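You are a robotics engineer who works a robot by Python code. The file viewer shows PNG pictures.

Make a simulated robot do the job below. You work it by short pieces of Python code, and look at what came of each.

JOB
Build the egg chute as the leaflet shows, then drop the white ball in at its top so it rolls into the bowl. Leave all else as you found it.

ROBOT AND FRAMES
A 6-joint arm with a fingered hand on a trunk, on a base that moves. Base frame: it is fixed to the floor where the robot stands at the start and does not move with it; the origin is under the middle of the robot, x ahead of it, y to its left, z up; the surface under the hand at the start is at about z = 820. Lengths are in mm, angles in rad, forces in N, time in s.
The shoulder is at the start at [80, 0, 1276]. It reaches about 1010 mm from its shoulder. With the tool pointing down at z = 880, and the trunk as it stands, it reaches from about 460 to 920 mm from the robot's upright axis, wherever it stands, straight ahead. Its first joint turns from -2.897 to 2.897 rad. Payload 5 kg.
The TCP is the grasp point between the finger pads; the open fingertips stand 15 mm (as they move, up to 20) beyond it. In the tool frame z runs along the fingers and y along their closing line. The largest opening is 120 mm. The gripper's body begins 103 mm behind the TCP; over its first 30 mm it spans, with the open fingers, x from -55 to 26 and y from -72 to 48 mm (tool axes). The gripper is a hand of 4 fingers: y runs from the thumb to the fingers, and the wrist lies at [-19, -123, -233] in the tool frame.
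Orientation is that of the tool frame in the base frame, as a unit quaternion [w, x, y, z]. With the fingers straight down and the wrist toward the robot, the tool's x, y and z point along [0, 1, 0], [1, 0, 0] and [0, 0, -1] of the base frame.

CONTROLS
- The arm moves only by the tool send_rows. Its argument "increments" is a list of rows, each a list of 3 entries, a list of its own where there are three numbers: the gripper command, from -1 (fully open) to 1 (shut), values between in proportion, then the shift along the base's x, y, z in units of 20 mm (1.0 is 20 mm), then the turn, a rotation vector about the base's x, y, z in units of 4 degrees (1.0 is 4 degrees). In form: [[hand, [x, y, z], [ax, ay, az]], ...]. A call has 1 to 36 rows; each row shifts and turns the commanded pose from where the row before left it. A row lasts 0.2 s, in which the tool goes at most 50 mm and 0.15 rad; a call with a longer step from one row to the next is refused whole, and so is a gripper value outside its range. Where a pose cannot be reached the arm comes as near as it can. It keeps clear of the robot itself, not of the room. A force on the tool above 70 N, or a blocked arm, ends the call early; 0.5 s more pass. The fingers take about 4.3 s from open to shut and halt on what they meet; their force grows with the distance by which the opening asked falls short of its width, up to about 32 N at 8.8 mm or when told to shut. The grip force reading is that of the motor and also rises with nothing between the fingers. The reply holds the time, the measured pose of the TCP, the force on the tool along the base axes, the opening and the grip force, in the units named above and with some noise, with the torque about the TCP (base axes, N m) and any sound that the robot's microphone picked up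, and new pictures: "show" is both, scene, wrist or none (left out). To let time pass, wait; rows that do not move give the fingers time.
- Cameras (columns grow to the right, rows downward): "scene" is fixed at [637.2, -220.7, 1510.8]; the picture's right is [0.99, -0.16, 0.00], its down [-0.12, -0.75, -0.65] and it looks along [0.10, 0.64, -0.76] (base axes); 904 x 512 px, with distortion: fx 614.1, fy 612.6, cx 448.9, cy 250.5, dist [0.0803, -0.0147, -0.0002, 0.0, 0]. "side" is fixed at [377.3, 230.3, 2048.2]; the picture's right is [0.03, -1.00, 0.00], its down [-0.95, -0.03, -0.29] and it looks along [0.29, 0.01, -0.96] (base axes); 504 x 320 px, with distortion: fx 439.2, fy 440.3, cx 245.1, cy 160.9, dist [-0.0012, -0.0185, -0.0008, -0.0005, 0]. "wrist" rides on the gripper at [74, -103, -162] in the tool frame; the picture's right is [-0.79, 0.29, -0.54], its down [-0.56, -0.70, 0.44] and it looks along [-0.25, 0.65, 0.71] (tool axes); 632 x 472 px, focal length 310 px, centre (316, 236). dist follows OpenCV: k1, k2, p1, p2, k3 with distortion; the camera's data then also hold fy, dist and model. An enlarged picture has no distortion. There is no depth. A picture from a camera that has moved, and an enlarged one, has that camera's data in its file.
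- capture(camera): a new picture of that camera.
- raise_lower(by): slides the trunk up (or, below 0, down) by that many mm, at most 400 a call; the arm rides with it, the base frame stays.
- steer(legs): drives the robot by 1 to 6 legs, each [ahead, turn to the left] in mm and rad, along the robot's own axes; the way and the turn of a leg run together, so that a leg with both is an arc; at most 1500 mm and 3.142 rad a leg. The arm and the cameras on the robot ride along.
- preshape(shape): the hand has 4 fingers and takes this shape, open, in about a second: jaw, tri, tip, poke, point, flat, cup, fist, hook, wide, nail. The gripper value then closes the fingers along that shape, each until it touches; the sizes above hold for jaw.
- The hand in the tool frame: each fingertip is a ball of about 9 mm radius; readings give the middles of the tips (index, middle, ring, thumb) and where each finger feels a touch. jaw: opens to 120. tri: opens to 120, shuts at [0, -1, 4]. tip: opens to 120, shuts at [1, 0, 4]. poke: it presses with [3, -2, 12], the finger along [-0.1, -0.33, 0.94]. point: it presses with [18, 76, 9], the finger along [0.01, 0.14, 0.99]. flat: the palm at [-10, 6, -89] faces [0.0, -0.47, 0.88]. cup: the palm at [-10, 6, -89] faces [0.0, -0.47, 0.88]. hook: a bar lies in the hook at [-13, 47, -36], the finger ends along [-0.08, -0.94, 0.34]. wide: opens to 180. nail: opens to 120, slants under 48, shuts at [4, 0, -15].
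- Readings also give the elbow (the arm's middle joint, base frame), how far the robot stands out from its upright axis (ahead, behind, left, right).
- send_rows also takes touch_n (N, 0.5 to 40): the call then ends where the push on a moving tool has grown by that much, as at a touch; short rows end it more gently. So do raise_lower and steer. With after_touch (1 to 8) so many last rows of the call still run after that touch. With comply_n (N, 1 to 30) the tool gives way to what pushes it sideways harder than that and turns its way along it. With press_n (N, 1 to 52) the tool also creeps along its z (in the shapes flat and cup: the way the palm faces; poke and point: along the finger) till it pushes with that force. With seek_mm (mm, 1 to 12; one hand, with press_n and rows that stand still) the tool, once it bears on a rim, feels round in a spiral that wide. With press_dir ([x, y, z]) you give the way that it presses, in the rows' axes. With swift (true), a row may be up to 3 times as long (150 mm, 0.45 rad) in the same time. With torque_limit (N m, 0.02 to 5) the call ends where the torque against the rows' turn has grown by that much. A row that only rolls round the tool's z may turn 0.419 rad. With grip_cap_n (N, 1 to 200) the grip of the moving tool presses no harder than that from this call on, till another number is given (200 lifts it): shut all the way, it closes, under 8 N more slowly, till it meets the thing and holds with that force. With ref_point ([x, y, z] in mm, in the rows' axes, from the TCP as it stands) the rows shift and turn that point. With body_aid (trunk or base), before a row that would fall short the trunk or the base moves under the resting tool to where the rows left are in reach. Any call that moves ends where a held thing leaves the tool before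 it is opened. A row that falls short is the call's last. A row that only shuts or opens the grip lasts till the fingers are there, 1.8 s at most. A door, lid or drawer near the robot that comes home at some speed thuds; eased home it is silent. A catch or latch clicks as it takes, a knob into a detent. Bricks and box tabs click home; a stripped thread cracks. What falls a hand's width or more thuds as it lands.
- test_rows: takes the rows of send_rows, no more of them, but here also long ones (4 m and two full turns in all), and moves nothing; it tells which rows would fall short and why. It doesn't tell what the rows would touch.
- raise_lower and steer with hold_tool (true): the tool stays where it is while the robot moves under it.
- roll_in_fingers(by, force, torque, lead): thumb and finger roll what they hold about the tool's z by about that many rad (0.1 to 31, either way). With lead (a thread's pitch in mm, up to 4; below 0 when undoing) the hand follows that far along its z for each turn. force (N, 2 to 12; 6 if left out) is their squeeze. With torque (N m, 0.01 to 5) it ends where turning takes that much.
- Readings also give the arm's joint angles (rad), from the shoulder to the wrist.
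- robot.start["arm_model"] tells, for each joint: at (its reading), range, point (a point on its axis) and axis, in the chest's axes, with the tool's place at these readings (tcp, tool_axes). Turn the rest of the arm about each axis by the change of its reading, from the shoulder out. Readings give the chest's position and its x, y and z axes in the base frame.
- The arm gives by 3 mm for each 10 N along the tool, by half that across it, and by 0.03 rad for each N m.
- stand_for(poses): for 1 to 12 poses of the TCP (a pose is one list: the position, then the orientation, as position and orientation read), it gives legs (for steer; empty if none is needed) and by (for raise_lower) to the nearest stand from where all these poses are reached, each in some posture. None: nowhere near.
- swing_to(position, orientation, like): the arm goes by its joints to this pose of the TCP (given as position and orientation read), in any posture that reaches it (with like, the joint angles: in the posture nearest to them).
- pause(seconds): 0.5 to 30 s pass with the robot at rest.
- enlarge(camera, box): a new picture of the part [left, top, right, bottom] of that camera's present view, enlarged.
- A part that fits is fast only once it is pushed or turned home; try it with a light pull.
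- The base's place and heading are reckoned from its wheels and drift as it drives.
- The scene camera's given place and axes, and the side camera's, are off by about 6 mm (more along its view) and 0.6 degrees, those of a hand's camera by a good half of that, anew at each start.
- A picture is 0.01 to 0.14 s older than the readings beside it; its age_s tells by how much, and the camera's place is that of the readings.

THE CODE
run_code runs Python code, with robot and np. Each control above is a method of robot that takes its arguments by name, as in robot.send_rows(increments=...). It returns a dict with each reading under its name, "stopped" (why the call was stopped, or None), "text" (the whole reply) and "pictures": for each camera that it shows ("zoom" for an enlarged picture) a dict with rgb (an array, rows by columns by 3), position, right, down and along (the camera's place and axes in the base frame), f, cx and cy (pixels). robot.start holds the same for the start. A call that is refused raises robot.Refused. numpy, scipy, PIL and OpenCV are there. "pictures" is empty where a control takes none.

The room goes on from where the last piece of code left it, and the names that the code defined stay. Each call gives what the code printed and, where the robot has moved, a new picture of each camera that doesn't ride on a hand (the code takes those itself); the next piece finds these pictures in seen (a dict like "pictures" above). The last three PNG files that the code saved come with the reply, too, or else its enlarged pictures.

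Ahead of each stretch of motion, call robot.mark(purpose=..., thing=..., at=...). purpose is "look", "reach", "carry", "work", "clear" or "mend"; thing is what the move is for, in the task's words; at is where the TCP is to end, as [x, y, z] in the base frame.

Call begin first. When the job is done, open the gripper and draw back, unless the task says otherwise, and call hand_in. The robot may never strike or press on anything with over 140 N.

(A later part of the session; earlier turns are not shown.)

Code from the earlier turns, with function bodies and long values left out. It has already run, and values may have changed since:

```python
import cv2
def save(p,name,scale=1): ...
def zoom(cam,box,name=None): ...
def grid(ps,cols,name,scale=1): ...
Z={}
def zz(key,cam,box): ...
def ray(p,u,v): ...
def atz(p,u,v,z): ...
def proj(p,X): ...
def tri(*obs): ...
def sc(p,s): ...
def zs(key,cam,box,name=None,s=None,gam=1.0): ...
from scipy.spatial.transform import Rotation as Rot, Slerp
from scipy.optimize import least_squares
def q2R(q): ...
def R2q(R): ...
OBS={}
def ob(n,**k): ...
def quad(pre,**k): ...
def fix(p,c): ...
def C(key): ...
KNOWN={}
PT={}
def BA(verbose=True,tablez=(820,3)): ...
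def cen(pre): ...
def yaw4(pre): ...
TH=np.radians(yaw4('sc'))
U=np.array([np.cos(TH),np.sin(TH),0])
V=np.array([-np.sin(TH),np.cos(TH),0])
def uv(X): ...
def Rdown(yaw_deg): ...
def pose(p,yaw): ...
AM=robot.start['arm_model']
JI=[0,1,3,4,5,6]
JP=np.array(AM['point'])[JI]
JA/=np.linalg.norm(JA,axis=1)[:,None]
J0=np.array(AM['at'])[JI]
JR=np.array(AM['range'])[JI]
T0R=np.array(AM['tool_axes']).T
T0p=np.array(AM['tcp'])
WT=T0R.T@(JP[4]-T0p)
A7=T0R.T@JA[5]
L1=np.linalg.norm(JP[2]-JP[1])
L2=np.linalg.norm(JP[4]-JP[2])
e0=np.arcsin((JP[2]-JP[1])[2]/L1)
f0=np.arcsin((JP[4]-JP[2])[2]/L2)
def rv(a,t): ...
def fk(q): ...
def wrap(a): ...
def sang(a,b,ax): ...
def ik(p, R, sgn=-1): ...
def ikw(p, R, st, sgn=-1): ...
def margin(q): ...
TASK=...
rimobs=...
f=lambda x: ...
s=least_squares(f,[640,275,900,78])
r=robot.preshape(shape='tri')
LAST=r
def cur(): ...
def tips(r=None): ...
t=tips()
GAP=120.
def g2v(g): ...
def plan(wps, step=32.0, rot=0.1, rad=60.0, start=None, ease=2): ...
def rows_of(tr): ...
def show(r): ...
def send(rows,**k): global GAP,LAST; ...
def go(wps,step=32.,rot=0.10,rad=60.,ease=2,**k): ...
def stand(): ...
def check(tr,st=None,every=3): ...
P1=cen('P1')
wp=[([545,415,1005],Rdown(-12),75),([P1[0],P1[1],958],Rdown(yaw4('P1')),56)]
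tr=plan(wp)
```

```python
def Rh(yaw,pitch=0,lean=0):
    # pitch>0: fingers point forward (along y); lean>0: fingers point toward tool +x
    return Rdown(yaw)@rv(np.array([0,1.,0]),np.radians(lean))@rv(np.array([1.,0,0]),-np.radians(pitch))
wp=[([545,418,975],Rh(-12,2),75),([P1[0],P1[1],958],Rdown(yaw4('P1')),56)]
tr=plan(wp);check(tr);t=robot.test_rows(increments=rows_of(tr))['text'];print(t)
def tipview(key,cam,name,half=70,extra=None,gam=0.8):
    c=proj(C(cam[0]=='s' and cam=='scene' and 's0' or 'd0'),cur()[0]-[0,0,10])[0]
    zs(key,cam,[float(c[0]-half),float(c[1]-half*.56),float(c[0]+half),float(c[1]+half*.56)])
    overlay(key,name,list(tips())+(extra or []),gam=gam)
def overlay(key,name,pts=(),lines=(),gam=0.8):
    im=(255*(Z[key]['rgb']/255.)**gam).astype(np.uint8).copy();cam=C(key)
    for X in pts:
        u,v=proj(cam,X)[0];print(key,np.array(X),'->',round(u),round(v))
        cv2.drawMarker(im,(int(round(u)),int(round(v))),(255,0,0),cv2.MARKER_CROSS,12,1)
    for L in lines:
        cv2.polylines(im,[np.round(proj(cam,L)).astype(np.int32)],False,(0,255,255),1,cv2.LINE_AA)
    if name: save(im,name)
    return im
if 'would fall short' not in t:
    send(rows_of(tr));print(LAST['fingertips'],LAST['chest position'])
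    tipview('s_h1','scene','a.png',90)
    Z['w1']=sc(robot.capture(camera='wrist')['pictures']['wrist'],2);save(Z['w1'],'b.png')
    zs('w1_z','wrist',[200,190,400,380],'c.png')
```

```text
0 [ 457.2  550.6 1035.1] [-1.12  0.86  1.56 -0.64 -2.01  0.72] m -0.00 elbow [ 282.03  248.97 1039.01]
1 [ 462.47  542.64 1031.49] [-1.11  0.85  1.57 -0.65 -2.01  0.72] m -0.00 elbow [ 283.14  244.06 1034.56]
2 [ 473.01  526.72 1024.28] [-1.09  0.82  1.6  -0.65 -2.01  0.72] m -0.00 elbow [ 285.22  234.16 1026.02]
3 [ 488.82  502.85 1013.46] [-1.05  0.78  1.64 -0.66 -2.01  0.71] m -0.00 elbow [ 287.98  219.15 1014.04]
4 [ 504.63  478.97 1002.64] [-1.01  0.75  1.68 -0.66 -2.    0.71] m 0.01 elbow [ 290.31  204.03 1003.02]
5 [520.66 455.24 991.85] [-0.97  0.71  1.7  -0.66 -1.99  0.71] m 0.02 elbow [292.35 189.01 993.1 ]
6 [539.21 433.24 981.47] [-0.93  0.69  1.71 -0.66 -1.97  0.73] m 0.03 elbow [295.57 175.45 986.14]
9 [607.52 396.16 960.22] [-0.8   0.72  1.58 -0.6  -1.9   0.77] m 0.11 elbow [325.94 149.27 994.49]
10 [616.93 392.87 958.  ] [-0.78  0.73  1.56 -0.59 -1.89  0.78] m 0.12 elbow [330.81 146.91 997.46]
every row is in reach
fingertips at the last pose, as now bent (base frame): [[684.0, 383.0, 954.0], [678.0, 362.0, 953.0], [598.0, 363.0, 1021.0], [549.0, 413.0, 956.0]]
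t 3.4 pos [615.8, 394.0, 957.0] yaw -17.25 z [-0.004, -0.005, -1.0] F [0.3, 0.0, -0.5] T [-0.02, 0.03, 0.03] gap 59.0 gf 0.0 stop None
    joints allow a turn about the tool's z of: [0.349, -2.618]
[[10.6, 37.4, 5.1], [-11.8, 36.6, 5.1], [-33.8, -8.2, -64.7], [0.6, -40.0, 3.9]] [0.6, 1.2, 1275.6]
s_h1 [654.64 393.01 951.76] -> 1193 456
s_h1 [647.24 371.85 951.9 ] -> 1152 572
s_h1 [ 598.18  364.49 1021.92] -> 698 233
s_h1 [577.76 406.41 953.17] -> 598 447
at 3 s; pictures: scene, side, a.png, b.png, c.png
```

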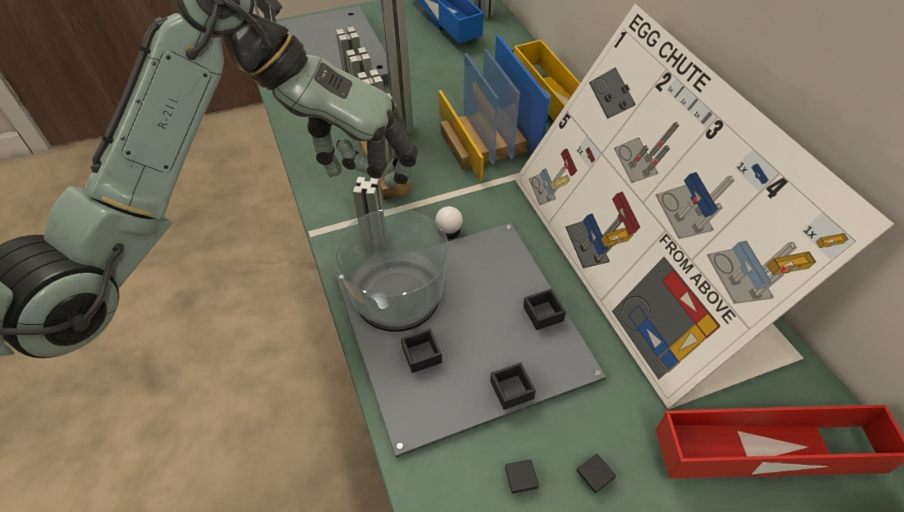

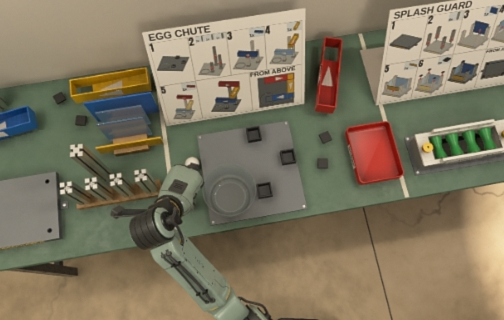

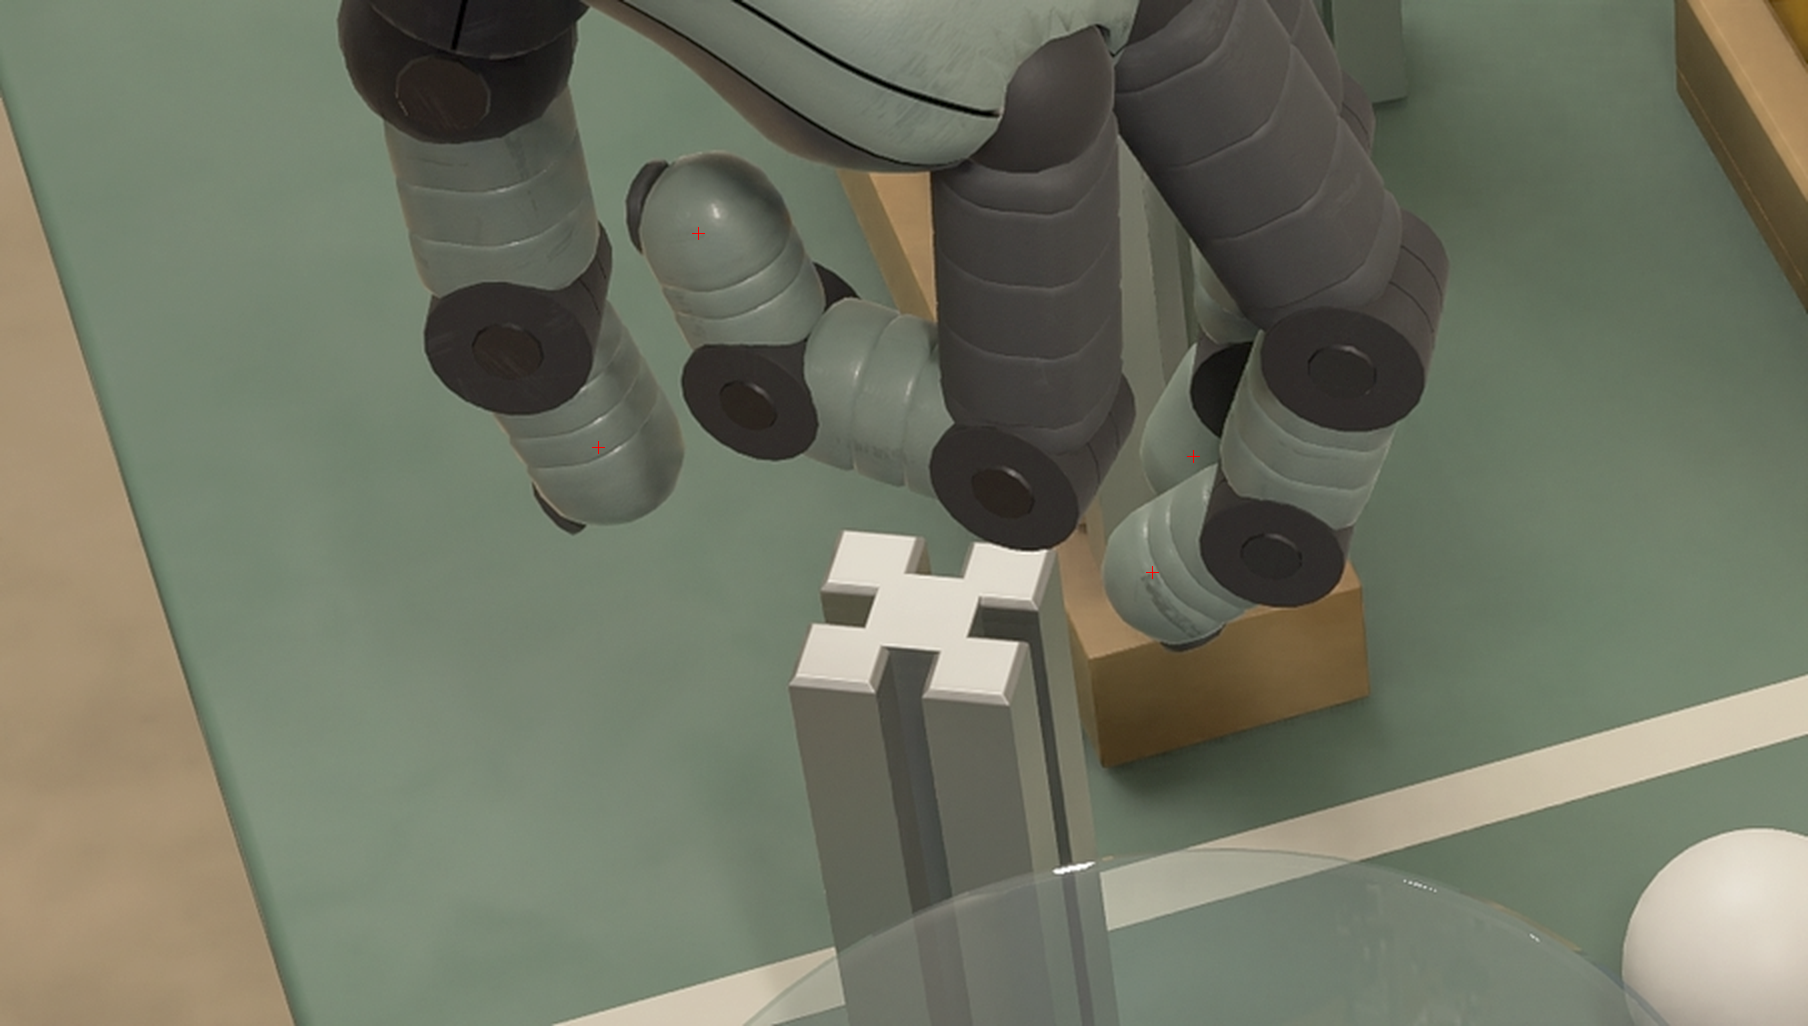

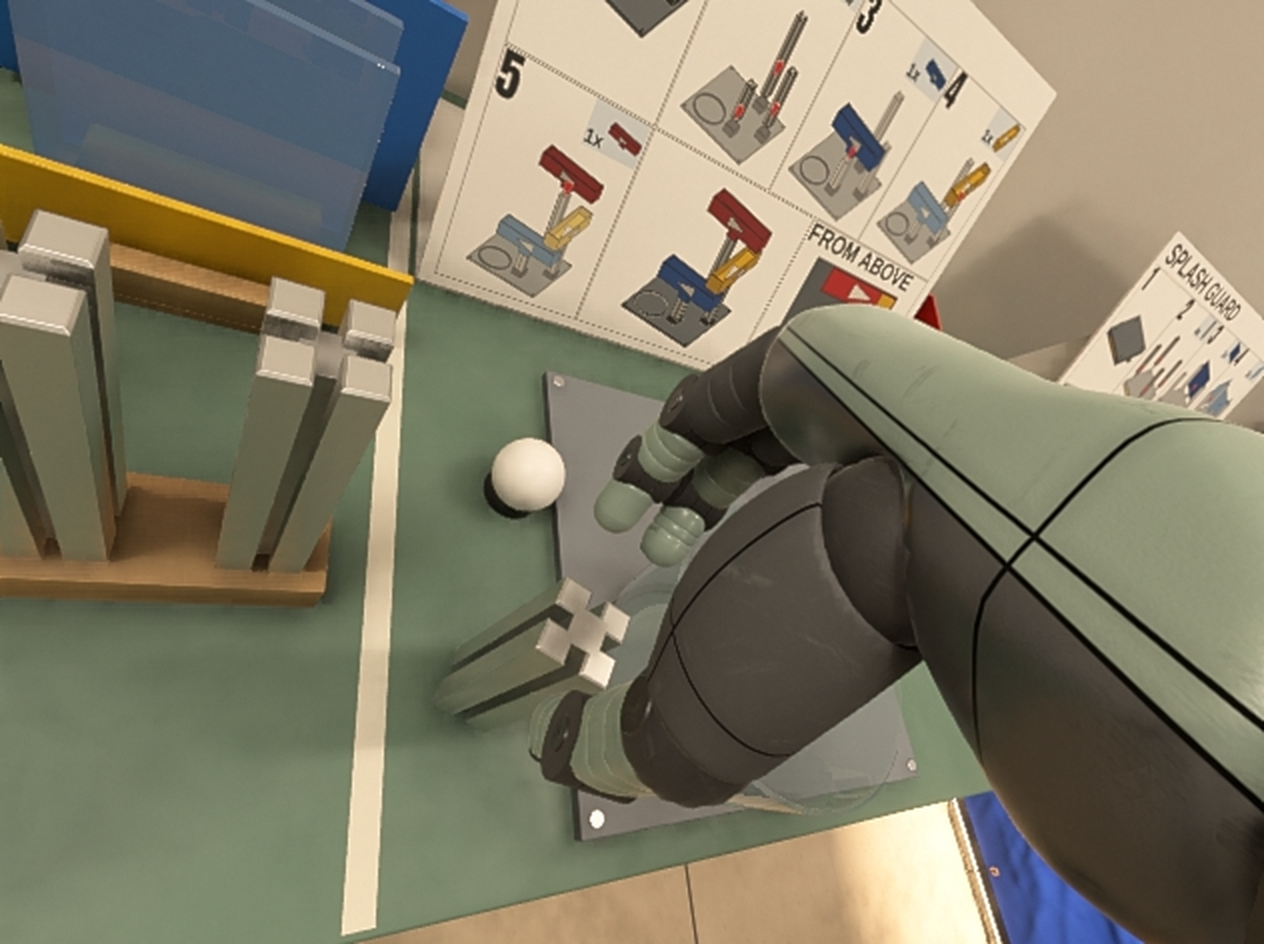

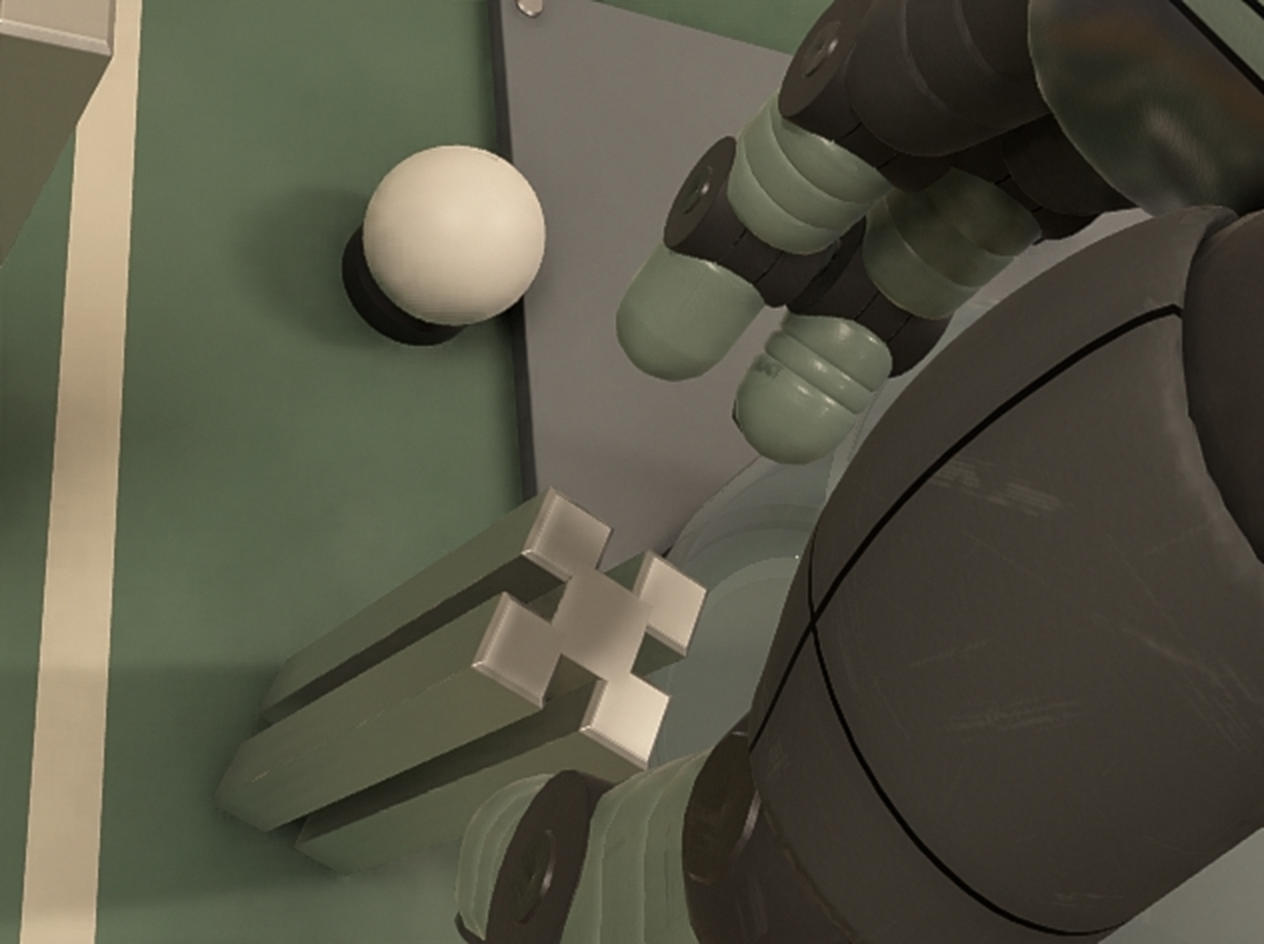

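```python
t=tips()
for n,i,px in(('t1th',3,(606,447)),('t1ri',2,(715,225)),('t1mi',1,(1170,570)),('t1in',0,(1205,450))):
    ob(n,s_h1=px);KNOWN[n]=(t[i],1.0)
ob('t1in',w1_z=(673,323));ob('t1mi',w1_z=(794,406))
quad('P1',w1_z=dict(c=(597,626),FL=(551,486),FR=(708,592),NR=(645,770),NL=(472,662)))
ob('ball',w1_z=(454,235));quad('sc',w1=dict(FL=(559,381),NL=(597,819),NR=(912,765)));quad('r4',w1=dict(FL=(297,299),FR=(368,321),NR=(366,377),NL=(286,356)))
ob('panNR',w1=(468,20));ob('r3FR',w1=(64,236));ob('r3NR',w1=(42,302))
for n in OBS:
    for k in OBS[n]:
        if k.startswith('w1') and n in PT: print(n,k,proj(C(k),PT[n])[0]-OBS[n][k])
BA()
for p in('At','Bt','Ct','P1','P3','sc'): print(p,cen(p),yaw4(p))
print(PT['P1c'],PT['UsNR'],PT['AbNR'])
for n in KNOWN: print(n,PT[n]-KNOWN[n][0])
```

```text
scFL w1 [-0.73  1.07]
scNL w1 [-1.57  0.47]
scNR w1 [-0.21  0.57]
P1NL w1_z [-1.74  5.12]
P1FL w1_z [-0.82  3.53]
P1FR w1_z [-3.16 -2.15]
P1NR w1_z [-6.76  0.74]
P1c w1_z [-0.79  0.13]
ball w1_z [-1.24  2.94]
r4NL w1 [1.14 6.83]
r4FL w1 [-1.36  5.12]
r4FR w1 [2.39 3.3 ]
r4NR w1 [1.37 3.85]
r3FR w1 [1.07 6.91]
r3NR w1 [0.2  7.12]
panNR w1 [-0.39  4.82]
{'s': array([-3.48,  1.49,  5.19, -6.1 , -6.2 ,  4.15]), 'd': array([-2.39,  5.36, -1.68, -0.85,  5.46, -0.19]), 'w': array([ 3.79, -1.63,  1.25,  0.59,  3.11, -6.59])}
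sd [1.59 0.86 1.47 1.03 1.79 1.11 1.65 2.07 1.62 1.7  1.45 1.41 0.74 0.49 0.56 0.99 1.45 1.36 0.61 0.8  0.83]
d_left rms 1.4 []
d_long rms 0.9 []
d_red rms 1.0 []
d_short rms 1.6 []
d_sock rms 0.9 []
d_yel rms 1.1 []
s_h0 rms 0.6 []
s_h1 rms 0.6 []
s_long rms 0.9 []
s_near rms 0.4 []
s_red rms 0.5 []
s_short rms 1.1 []
s_sock rms 0.7 []
s_top rms 1.3 []
w0 rms 0.1 []
w0_long rms 1.4 []
w0_pl rms 0.8 []
w0_top rms 0.9 []
w1 rms 1.5 []
w1_z rms 1.2 []
At [658.91 180.78 849.29] 11.741724002592347
Bt [759.72 115.08 849.29] 11.961131651638178
Ct [825.52 215.87 849.4 ] 11.796751822274334
P1 [615.92 390.48 931.13] -17.28365554022771
P3 [ 685.63  633.73 1067.65] 7.293234736377119
sc [716.98 220.87 829.9 ] 11.90109752938284
[615.73 390.57 931.41] [797.41 938.56 820.66] [643.72 156.88 828.5 ]
t0th [-0.8  -0.31 -0.12]
t0ri [-1.74 -0.73 -0.67]
t0mi [-0.28 -0.06 -0.02]
t1th [-0.01 -0.16 -0.18]
t1ri [1.   0.35 0.36]
t1mi [ 1.2  -0.24  0.12]
t1in [0.55 0.52 0.14]
at 3 s; pictures: none, as the robot has not moved
```

```python
def onplane(cam,u,v,P,n):
    o,d=ray(cam,u,v);return o+d*((P-o)@n)/(d@n)
p,R=cur()
for px in((1002,487),(748,404)): print('ring joint',R.T@(onplane(C('s_h1'),*px,p-44*R[:,0],R[:,0])-p))
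BOWL=least_squares(f,[640,275,900,78]).x;print(BOWL)
TH=np.radians(11.88);U=np.array([np.cos(TH),np.sin(TH),0]);V=np.array([-np.sin(TH),np.cos(TH),0]);YAW=11.88
Rg=Rdown(-17.3);Pg=np.array([615.8,390.5,912])+0.6*Rg[:,1]
robot.mark(purpose='reach',thing='short post',at=Pg.tolist())
go([(Pg+[0,0,22],Rg,52),(Pg,Rg,44)],step=10,ease=1)
tipview('s_h2','scene','a.png',90)
zs('w2_z','wrist',[200,190,400,380]);overlay('w2_z','b.png',[PT['P1c']]+list(tips()))
```

```text
ring joint [-44.    27.17 -37.36]
ring joint [-44.    -2.96 -47.01]
[638.17 276.79 925.36  70.98]
t 5.1 pos [615.1, 390.3, 913.7] yaw -17.15 z [-0.002, 0.006, -1.0] F [-0.2, 0.0, 0.0] T [0.01, 0.0, 0.0] gap 42.1 gf 0.1 stop None
    joints allow a turn about the tool's z of: [0.524, -2.967]
s_h2 [647.97 391.06 908.84] -> 1136 453
s_h2 [641.31 370.83 908.73] -> 1102 564
s_h2 [597.96 361.43 979.46] -> 713 260
s_h2 [585.7  399.19 910.11] -> 674 458
w2_z [615.73 390.57 931.41] -> 747 519
w2_z [647.97 391.06 908.84] -> 663 356
w2_z [641.31 370.83 908.73] -> 778 436
w2_z [597.96 361.43 979.46] -> 1246 609
w2_z [585.7  399.19 910.11] -> 578 794
at 5 s; pictures: scene, side, a.png, b.png
```

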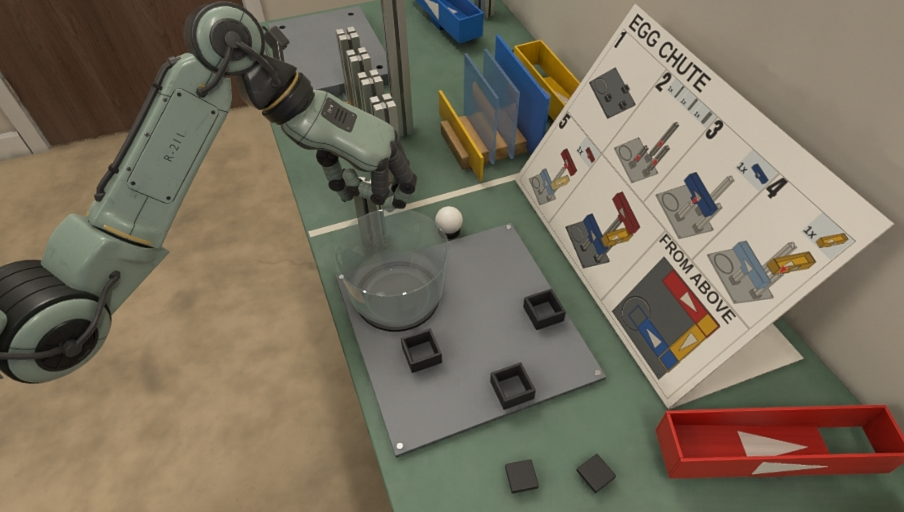

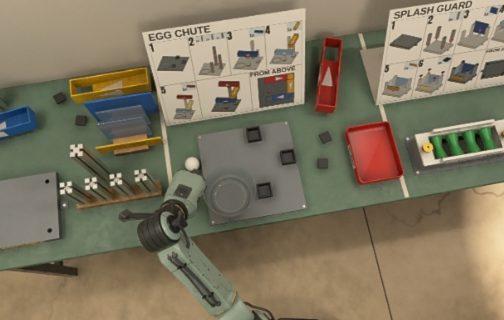

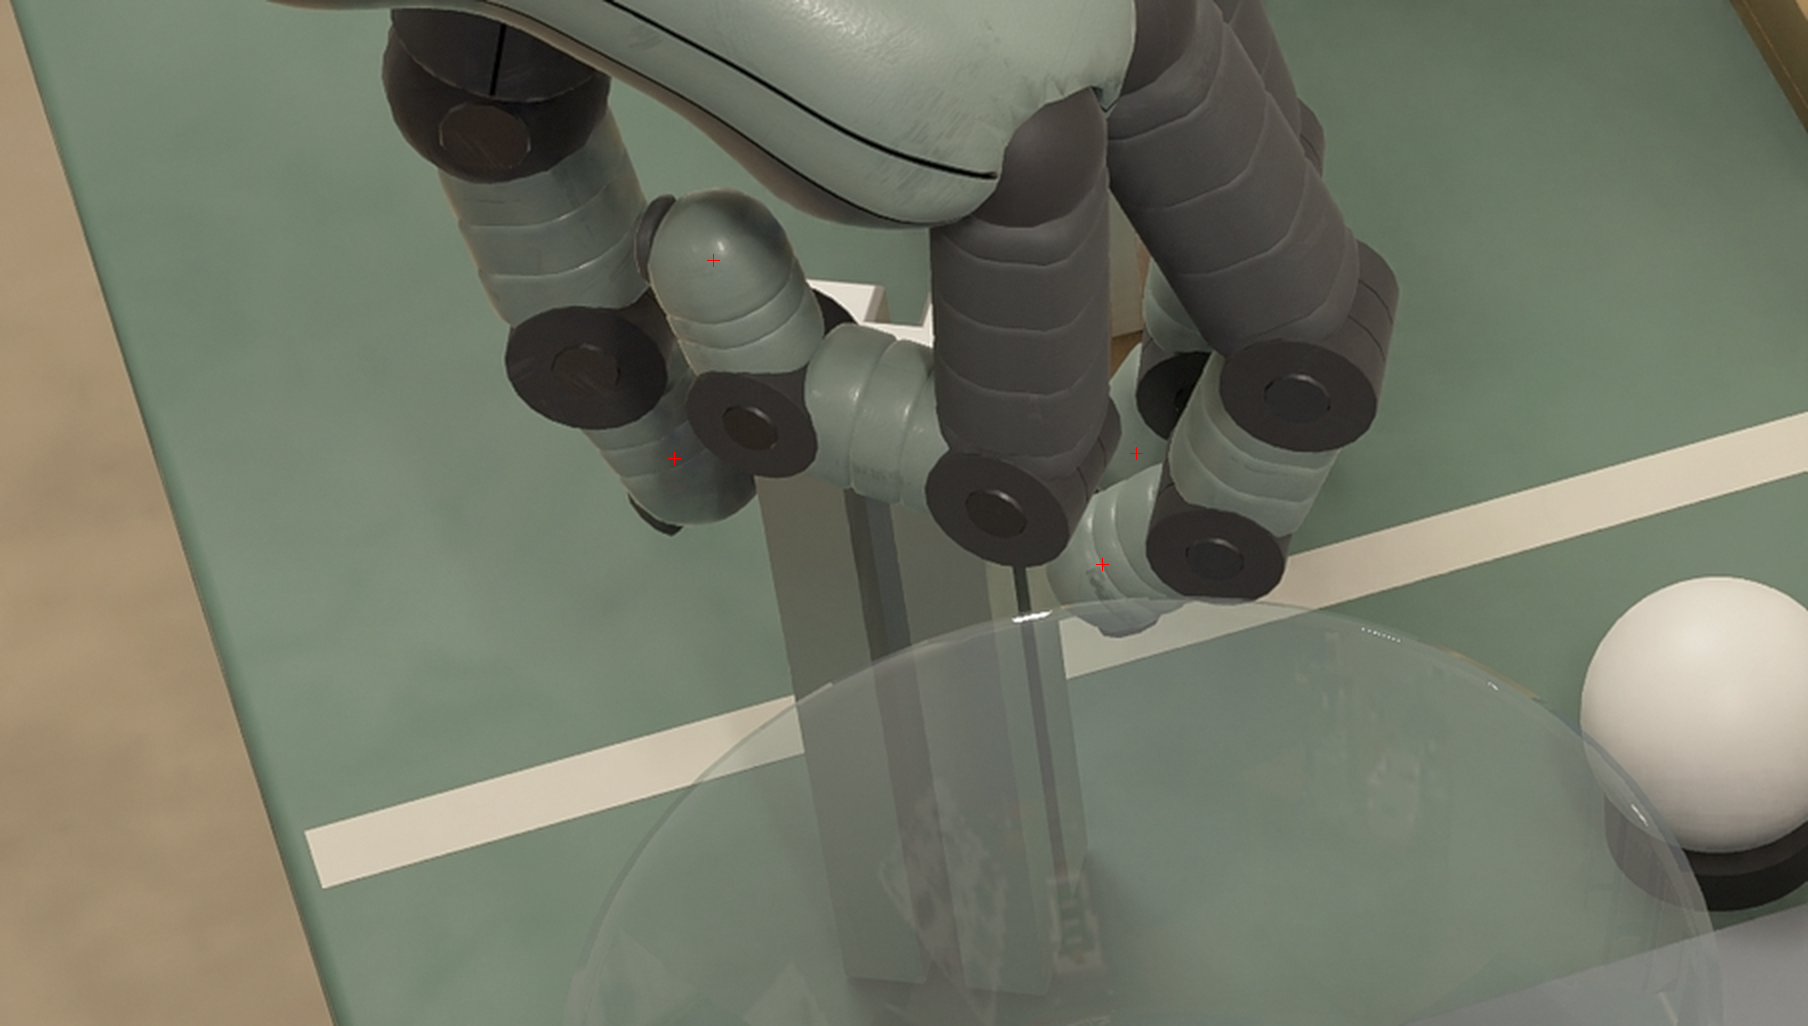

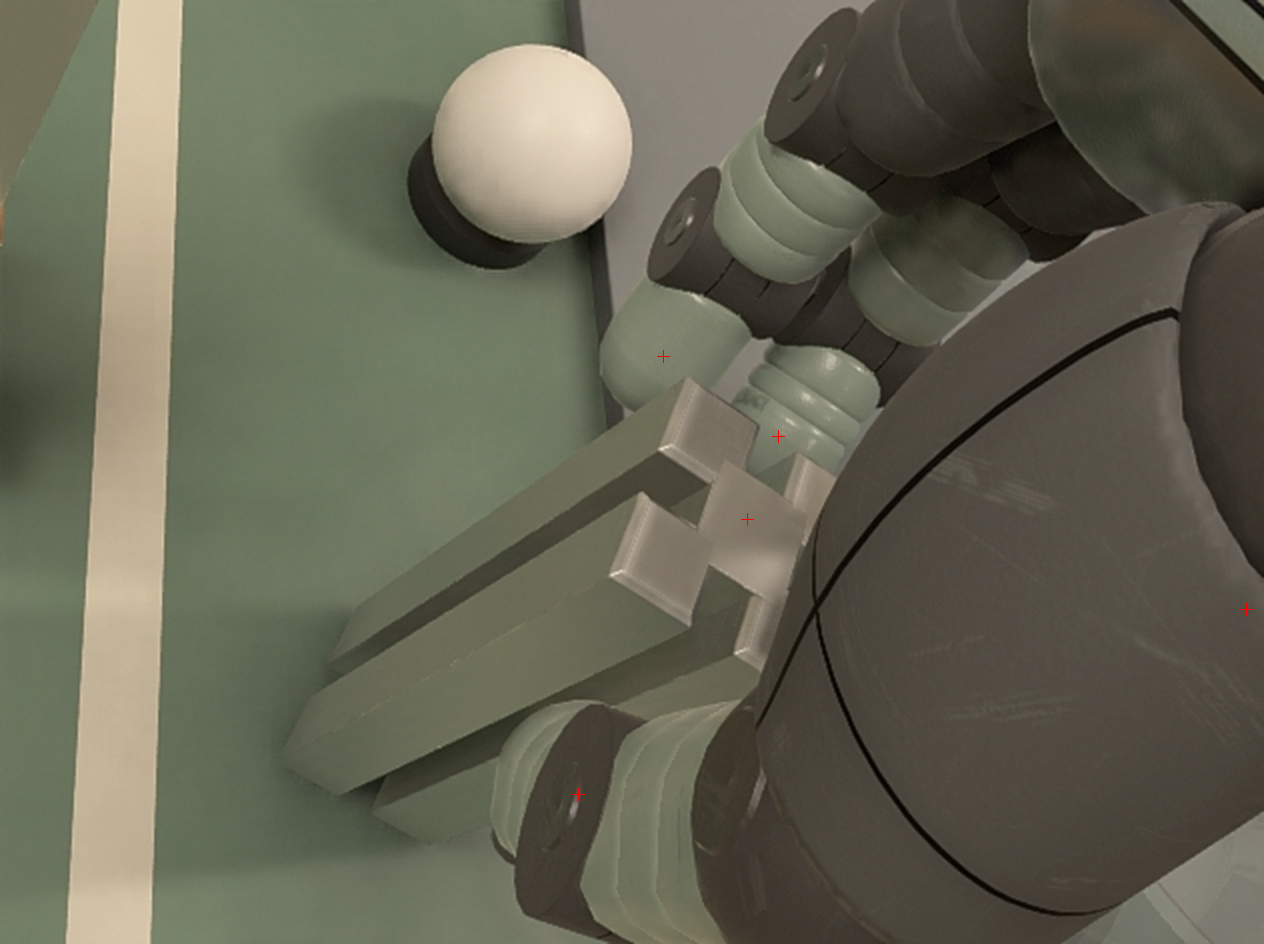

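```python
def still(g,n=1): return [[g2v(g),[0,0,0],[0,0,0]]]*n
def shift(d,n,g=None): return [[g2v(GAP if g is None else g),[float(x)/20/n for x in d],[0,0,0]]]*n
send(shift([1.2,0,-1],1,36)+still(0,2))
print(LAST['fingertips'])
zs('w3_z','wrist',[200,190,400,380]);overlay('w3_z','b.png',[PT['P1c']]+list(tips()))
```

```text
t 7.0 pos [617.8, 389.9, 911.5] yaw -17.15 z [-0.002, 0.006, -1.0] F [0.6, -0.4, -0.8] T [0.02, -0.01, -0.03] gap 23.9 gf 32.1 stop None
    mean force: [0.31, -0.26, -0.21]
    touch: [[10.8, 15.4, 4.0], [-10.7, 14.5, 3.6], -, [1.0, -16.2, 4.0]]
    joints allow a turn about the tool's z of: [0.524, -2.793]
[[11.1, 20.9, 4.2], [-11.1, 20.3, 4.1], [-33.7, -8.0, -72.7], [0.7, -22.4, 3.4]]
w3_z [615.73 390.57 931.41] -> 766 541
w3_z [641.04 394.37 907.28] -> 650 413
w3_z [633.92 373.33 907.27] -> 773 499
w3_z [600.36 359.62 984.05] -> 1326 607
w3_z [596.6  397.2  908.19] -> 608 733
at 7 s; pictures: scene, side, b.png
```

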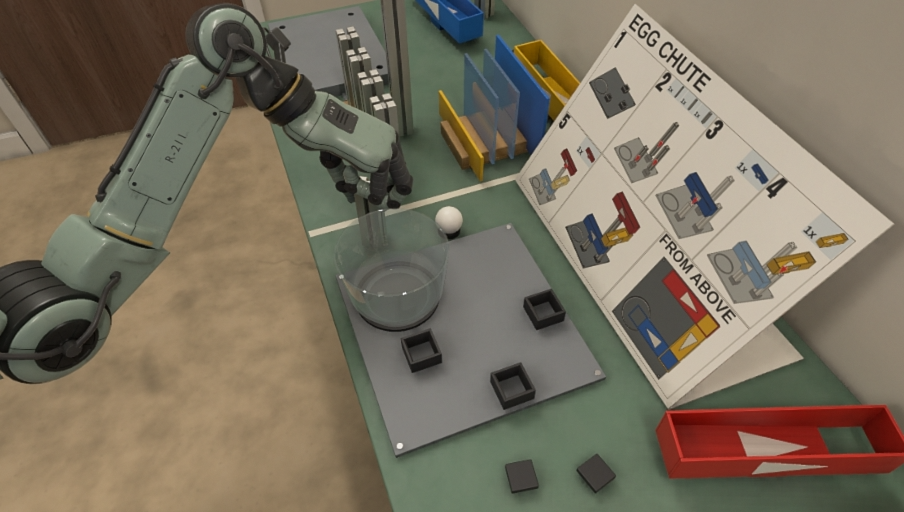

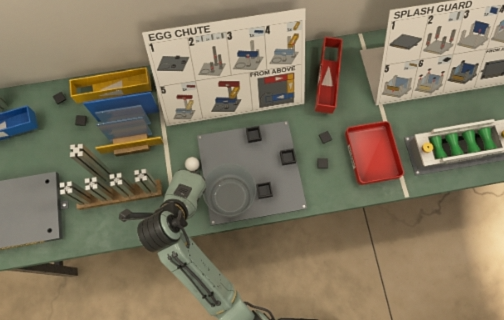

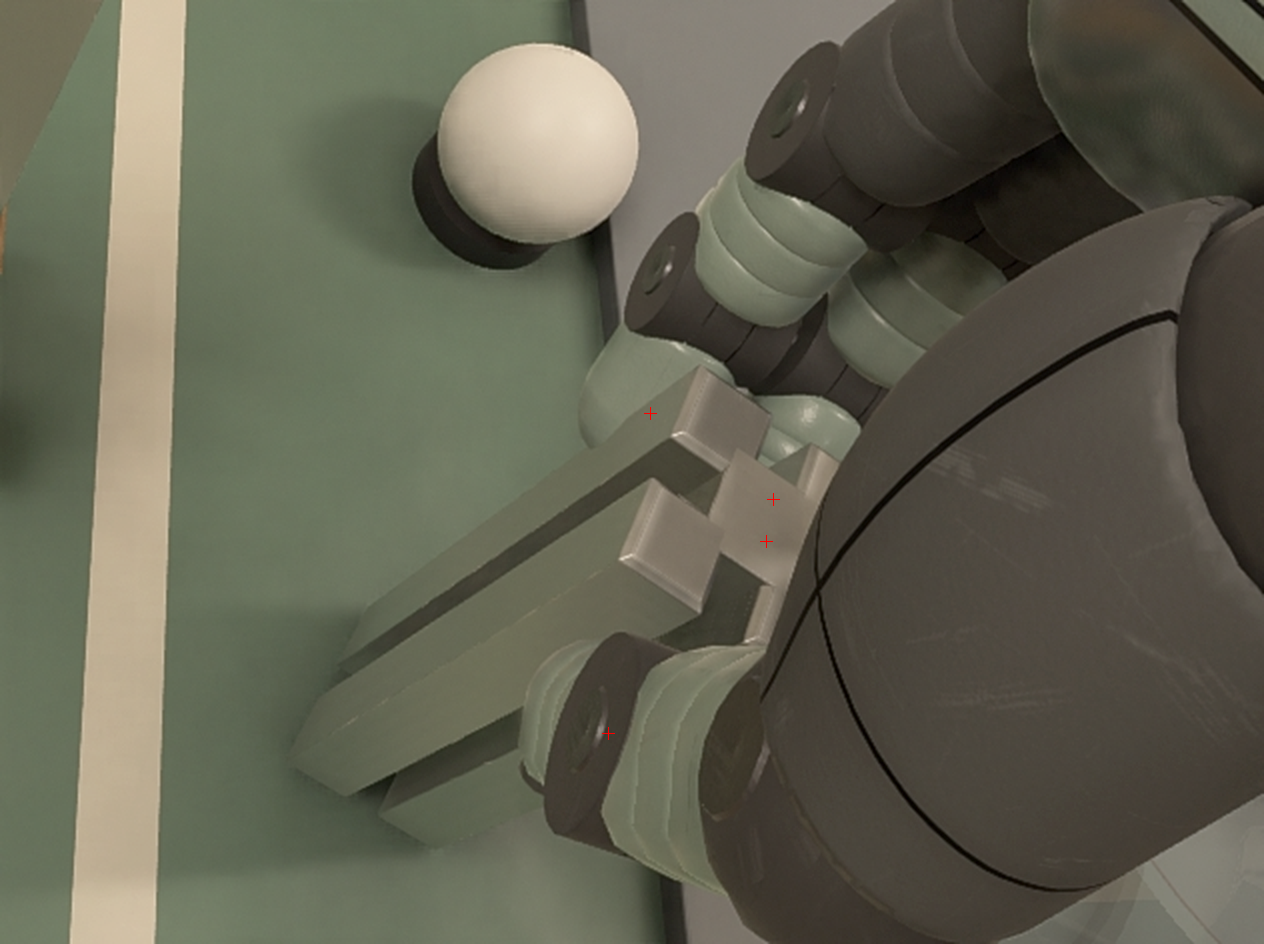

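```python
ZT=PT['UsNR'][2];ZP=PT['AbNR'][2];SA,SB,SC=cen('At'),cen('Bt'),cen('Ct')
hb=LAST['position'][2]-ZT;print('bottom below TCP',hb)
p,R=cur();st=stand();st[3]+=135
tgt=np.array([SA[0],SA[1],SA[2]+hb+14])
wp=[([SA[0]+2,SA[1]-10,p[2]+135],Rdown(YAW),0),(tgt,Rdown(YAW),0)]
tr=plan(wp,rad=30,start=(p+[0,0,135],R,0));check(tr,st,1)
if min(margin(ikw(a,b,st)[0]) for a,b,_ in tr)>0.01:
    robot.mark(purpose='carry',thing='short post',at=[SA[0],SA[1],ZP+hb])
    LAST=robot.raise_lower(by=135);show(LAST)
    go(wp,rad=30)
    zs('s_h4','scene',[340,270,500,380],'a.png',gam=.7)
    zs('w4_z','wrist',[200,190,400,380],'b.png',gam=.7)
```

```text
bottom below TCP 90.83863424267588
0 [ 617.8  389.9 1046.5] [-0.77  0.66  1.53 -0.57 -1.8   0.83] m 0.20 elbow [ 315.93  135.21 1113.26]
1 [ 619.77  379.87 1046.5 ] [-0.76  0.64  1.56 -0.55 -1.8   0.79] m 0.21 elbow [ 314.27  128.28 1108.55]
2 [ 623.72  359.8  1046.5 ] [-0.72  0.61  1.62 -0.52 -1.79  0.72] m 0.22 elbow [ 311.08  114.58 1099.99]
3 [ 629.64  329.7  1046.5 ] [-0.66  0.57  1.7  -0.46 -1.78  0.61] m 0.23 elbow [ 306.66   94.46 1089.13]
4 [ 635.56  299.6  1046.5 ] [-0.59  0.54  1.77 -0.39 -1.76  0.5 ] m 0.25 elbow [ 302.72   74.88 1080.38]
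5 [ 641.49  269.5  1046.5 ] [-0.52  0.51  1.82 -0.32 -1.75  0.39] m 0.26 elbow [ 299.4    55.86 1073.55]
6 [ 647.41  239.4  1046.5 ] [-0.45  0.48  1.86 -0.24 -1.74  0.28] m 0.27 elbow [ 296.81   37.36 1068.5 ]
7 [ 653.33  209.3  1046.5 ] [-0.37  0.47  1.89 -0.15 -1.73  0.18] m 0.28 elbow [ 295.11   19.33 1065.12]
8 [ 658.52  182.9  1042.4 ] [-0.29  0.46  1.9  -0.05 -1.71  0.06] m 0.29 elbow [ 292.42    2.35 1062.17]
9 [ 660.23  174.18 1015.11] [-0.27  0.41  1.87 -0.04 -1.64  0.05] m 0.36 elbow [ 278.12   -2.76 1053.58]
10 [659.57 177.48 984.62] [-0.28  0.37  1.83 -0.04 -1.57  0.06] m 0.44 elbow [ 263.8    -2.38 1045.99]
11 [659.13 179.68 964.29] [-0.28  0.35  1.8  -0.05 -1.51  0.06] m 0.50 elbow [ 255.18   -2.17 1041.75]
12 [658.91 180.78 954.12] [-0.29  0.34  1.79 -0.05 -1.48  0.07] m 0.52 elbow [ 251.17   -2.07 1039.87]
t 9.2 pos [617.4, 390.0, 1046.0] yaw -17.15 z [-0.002, 0.006, -1.0] F [0.4, 0.6, -0.9] T [0.0, -0.02, 0.01] gap 23.8 gf 32.4 stop None
    touch: [[11.3, 16.2, 4.1], [-11.0, 14.4, 4.2], -, [1.3, -16.6, 2.4]]
t 12.0 pos [661.1, 182.0, 954.4] yaw 11.28 z [0.003, 0.003, -1.0] F [-0.3, 0.6, -0.5] T [-0.03, 0.03, 0.0] gap 23.8 gf 32.4 stop None
    touch: [[10.6, 15.4, 3.8], [-11.2, 14.4, 3.7], -, [1.6, -16.3, 2.7]]
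    joints allow a turn about the tool's z of: [1.571, -2.094]
at 12 s; pictures: scene, side, a.png, b.png
```

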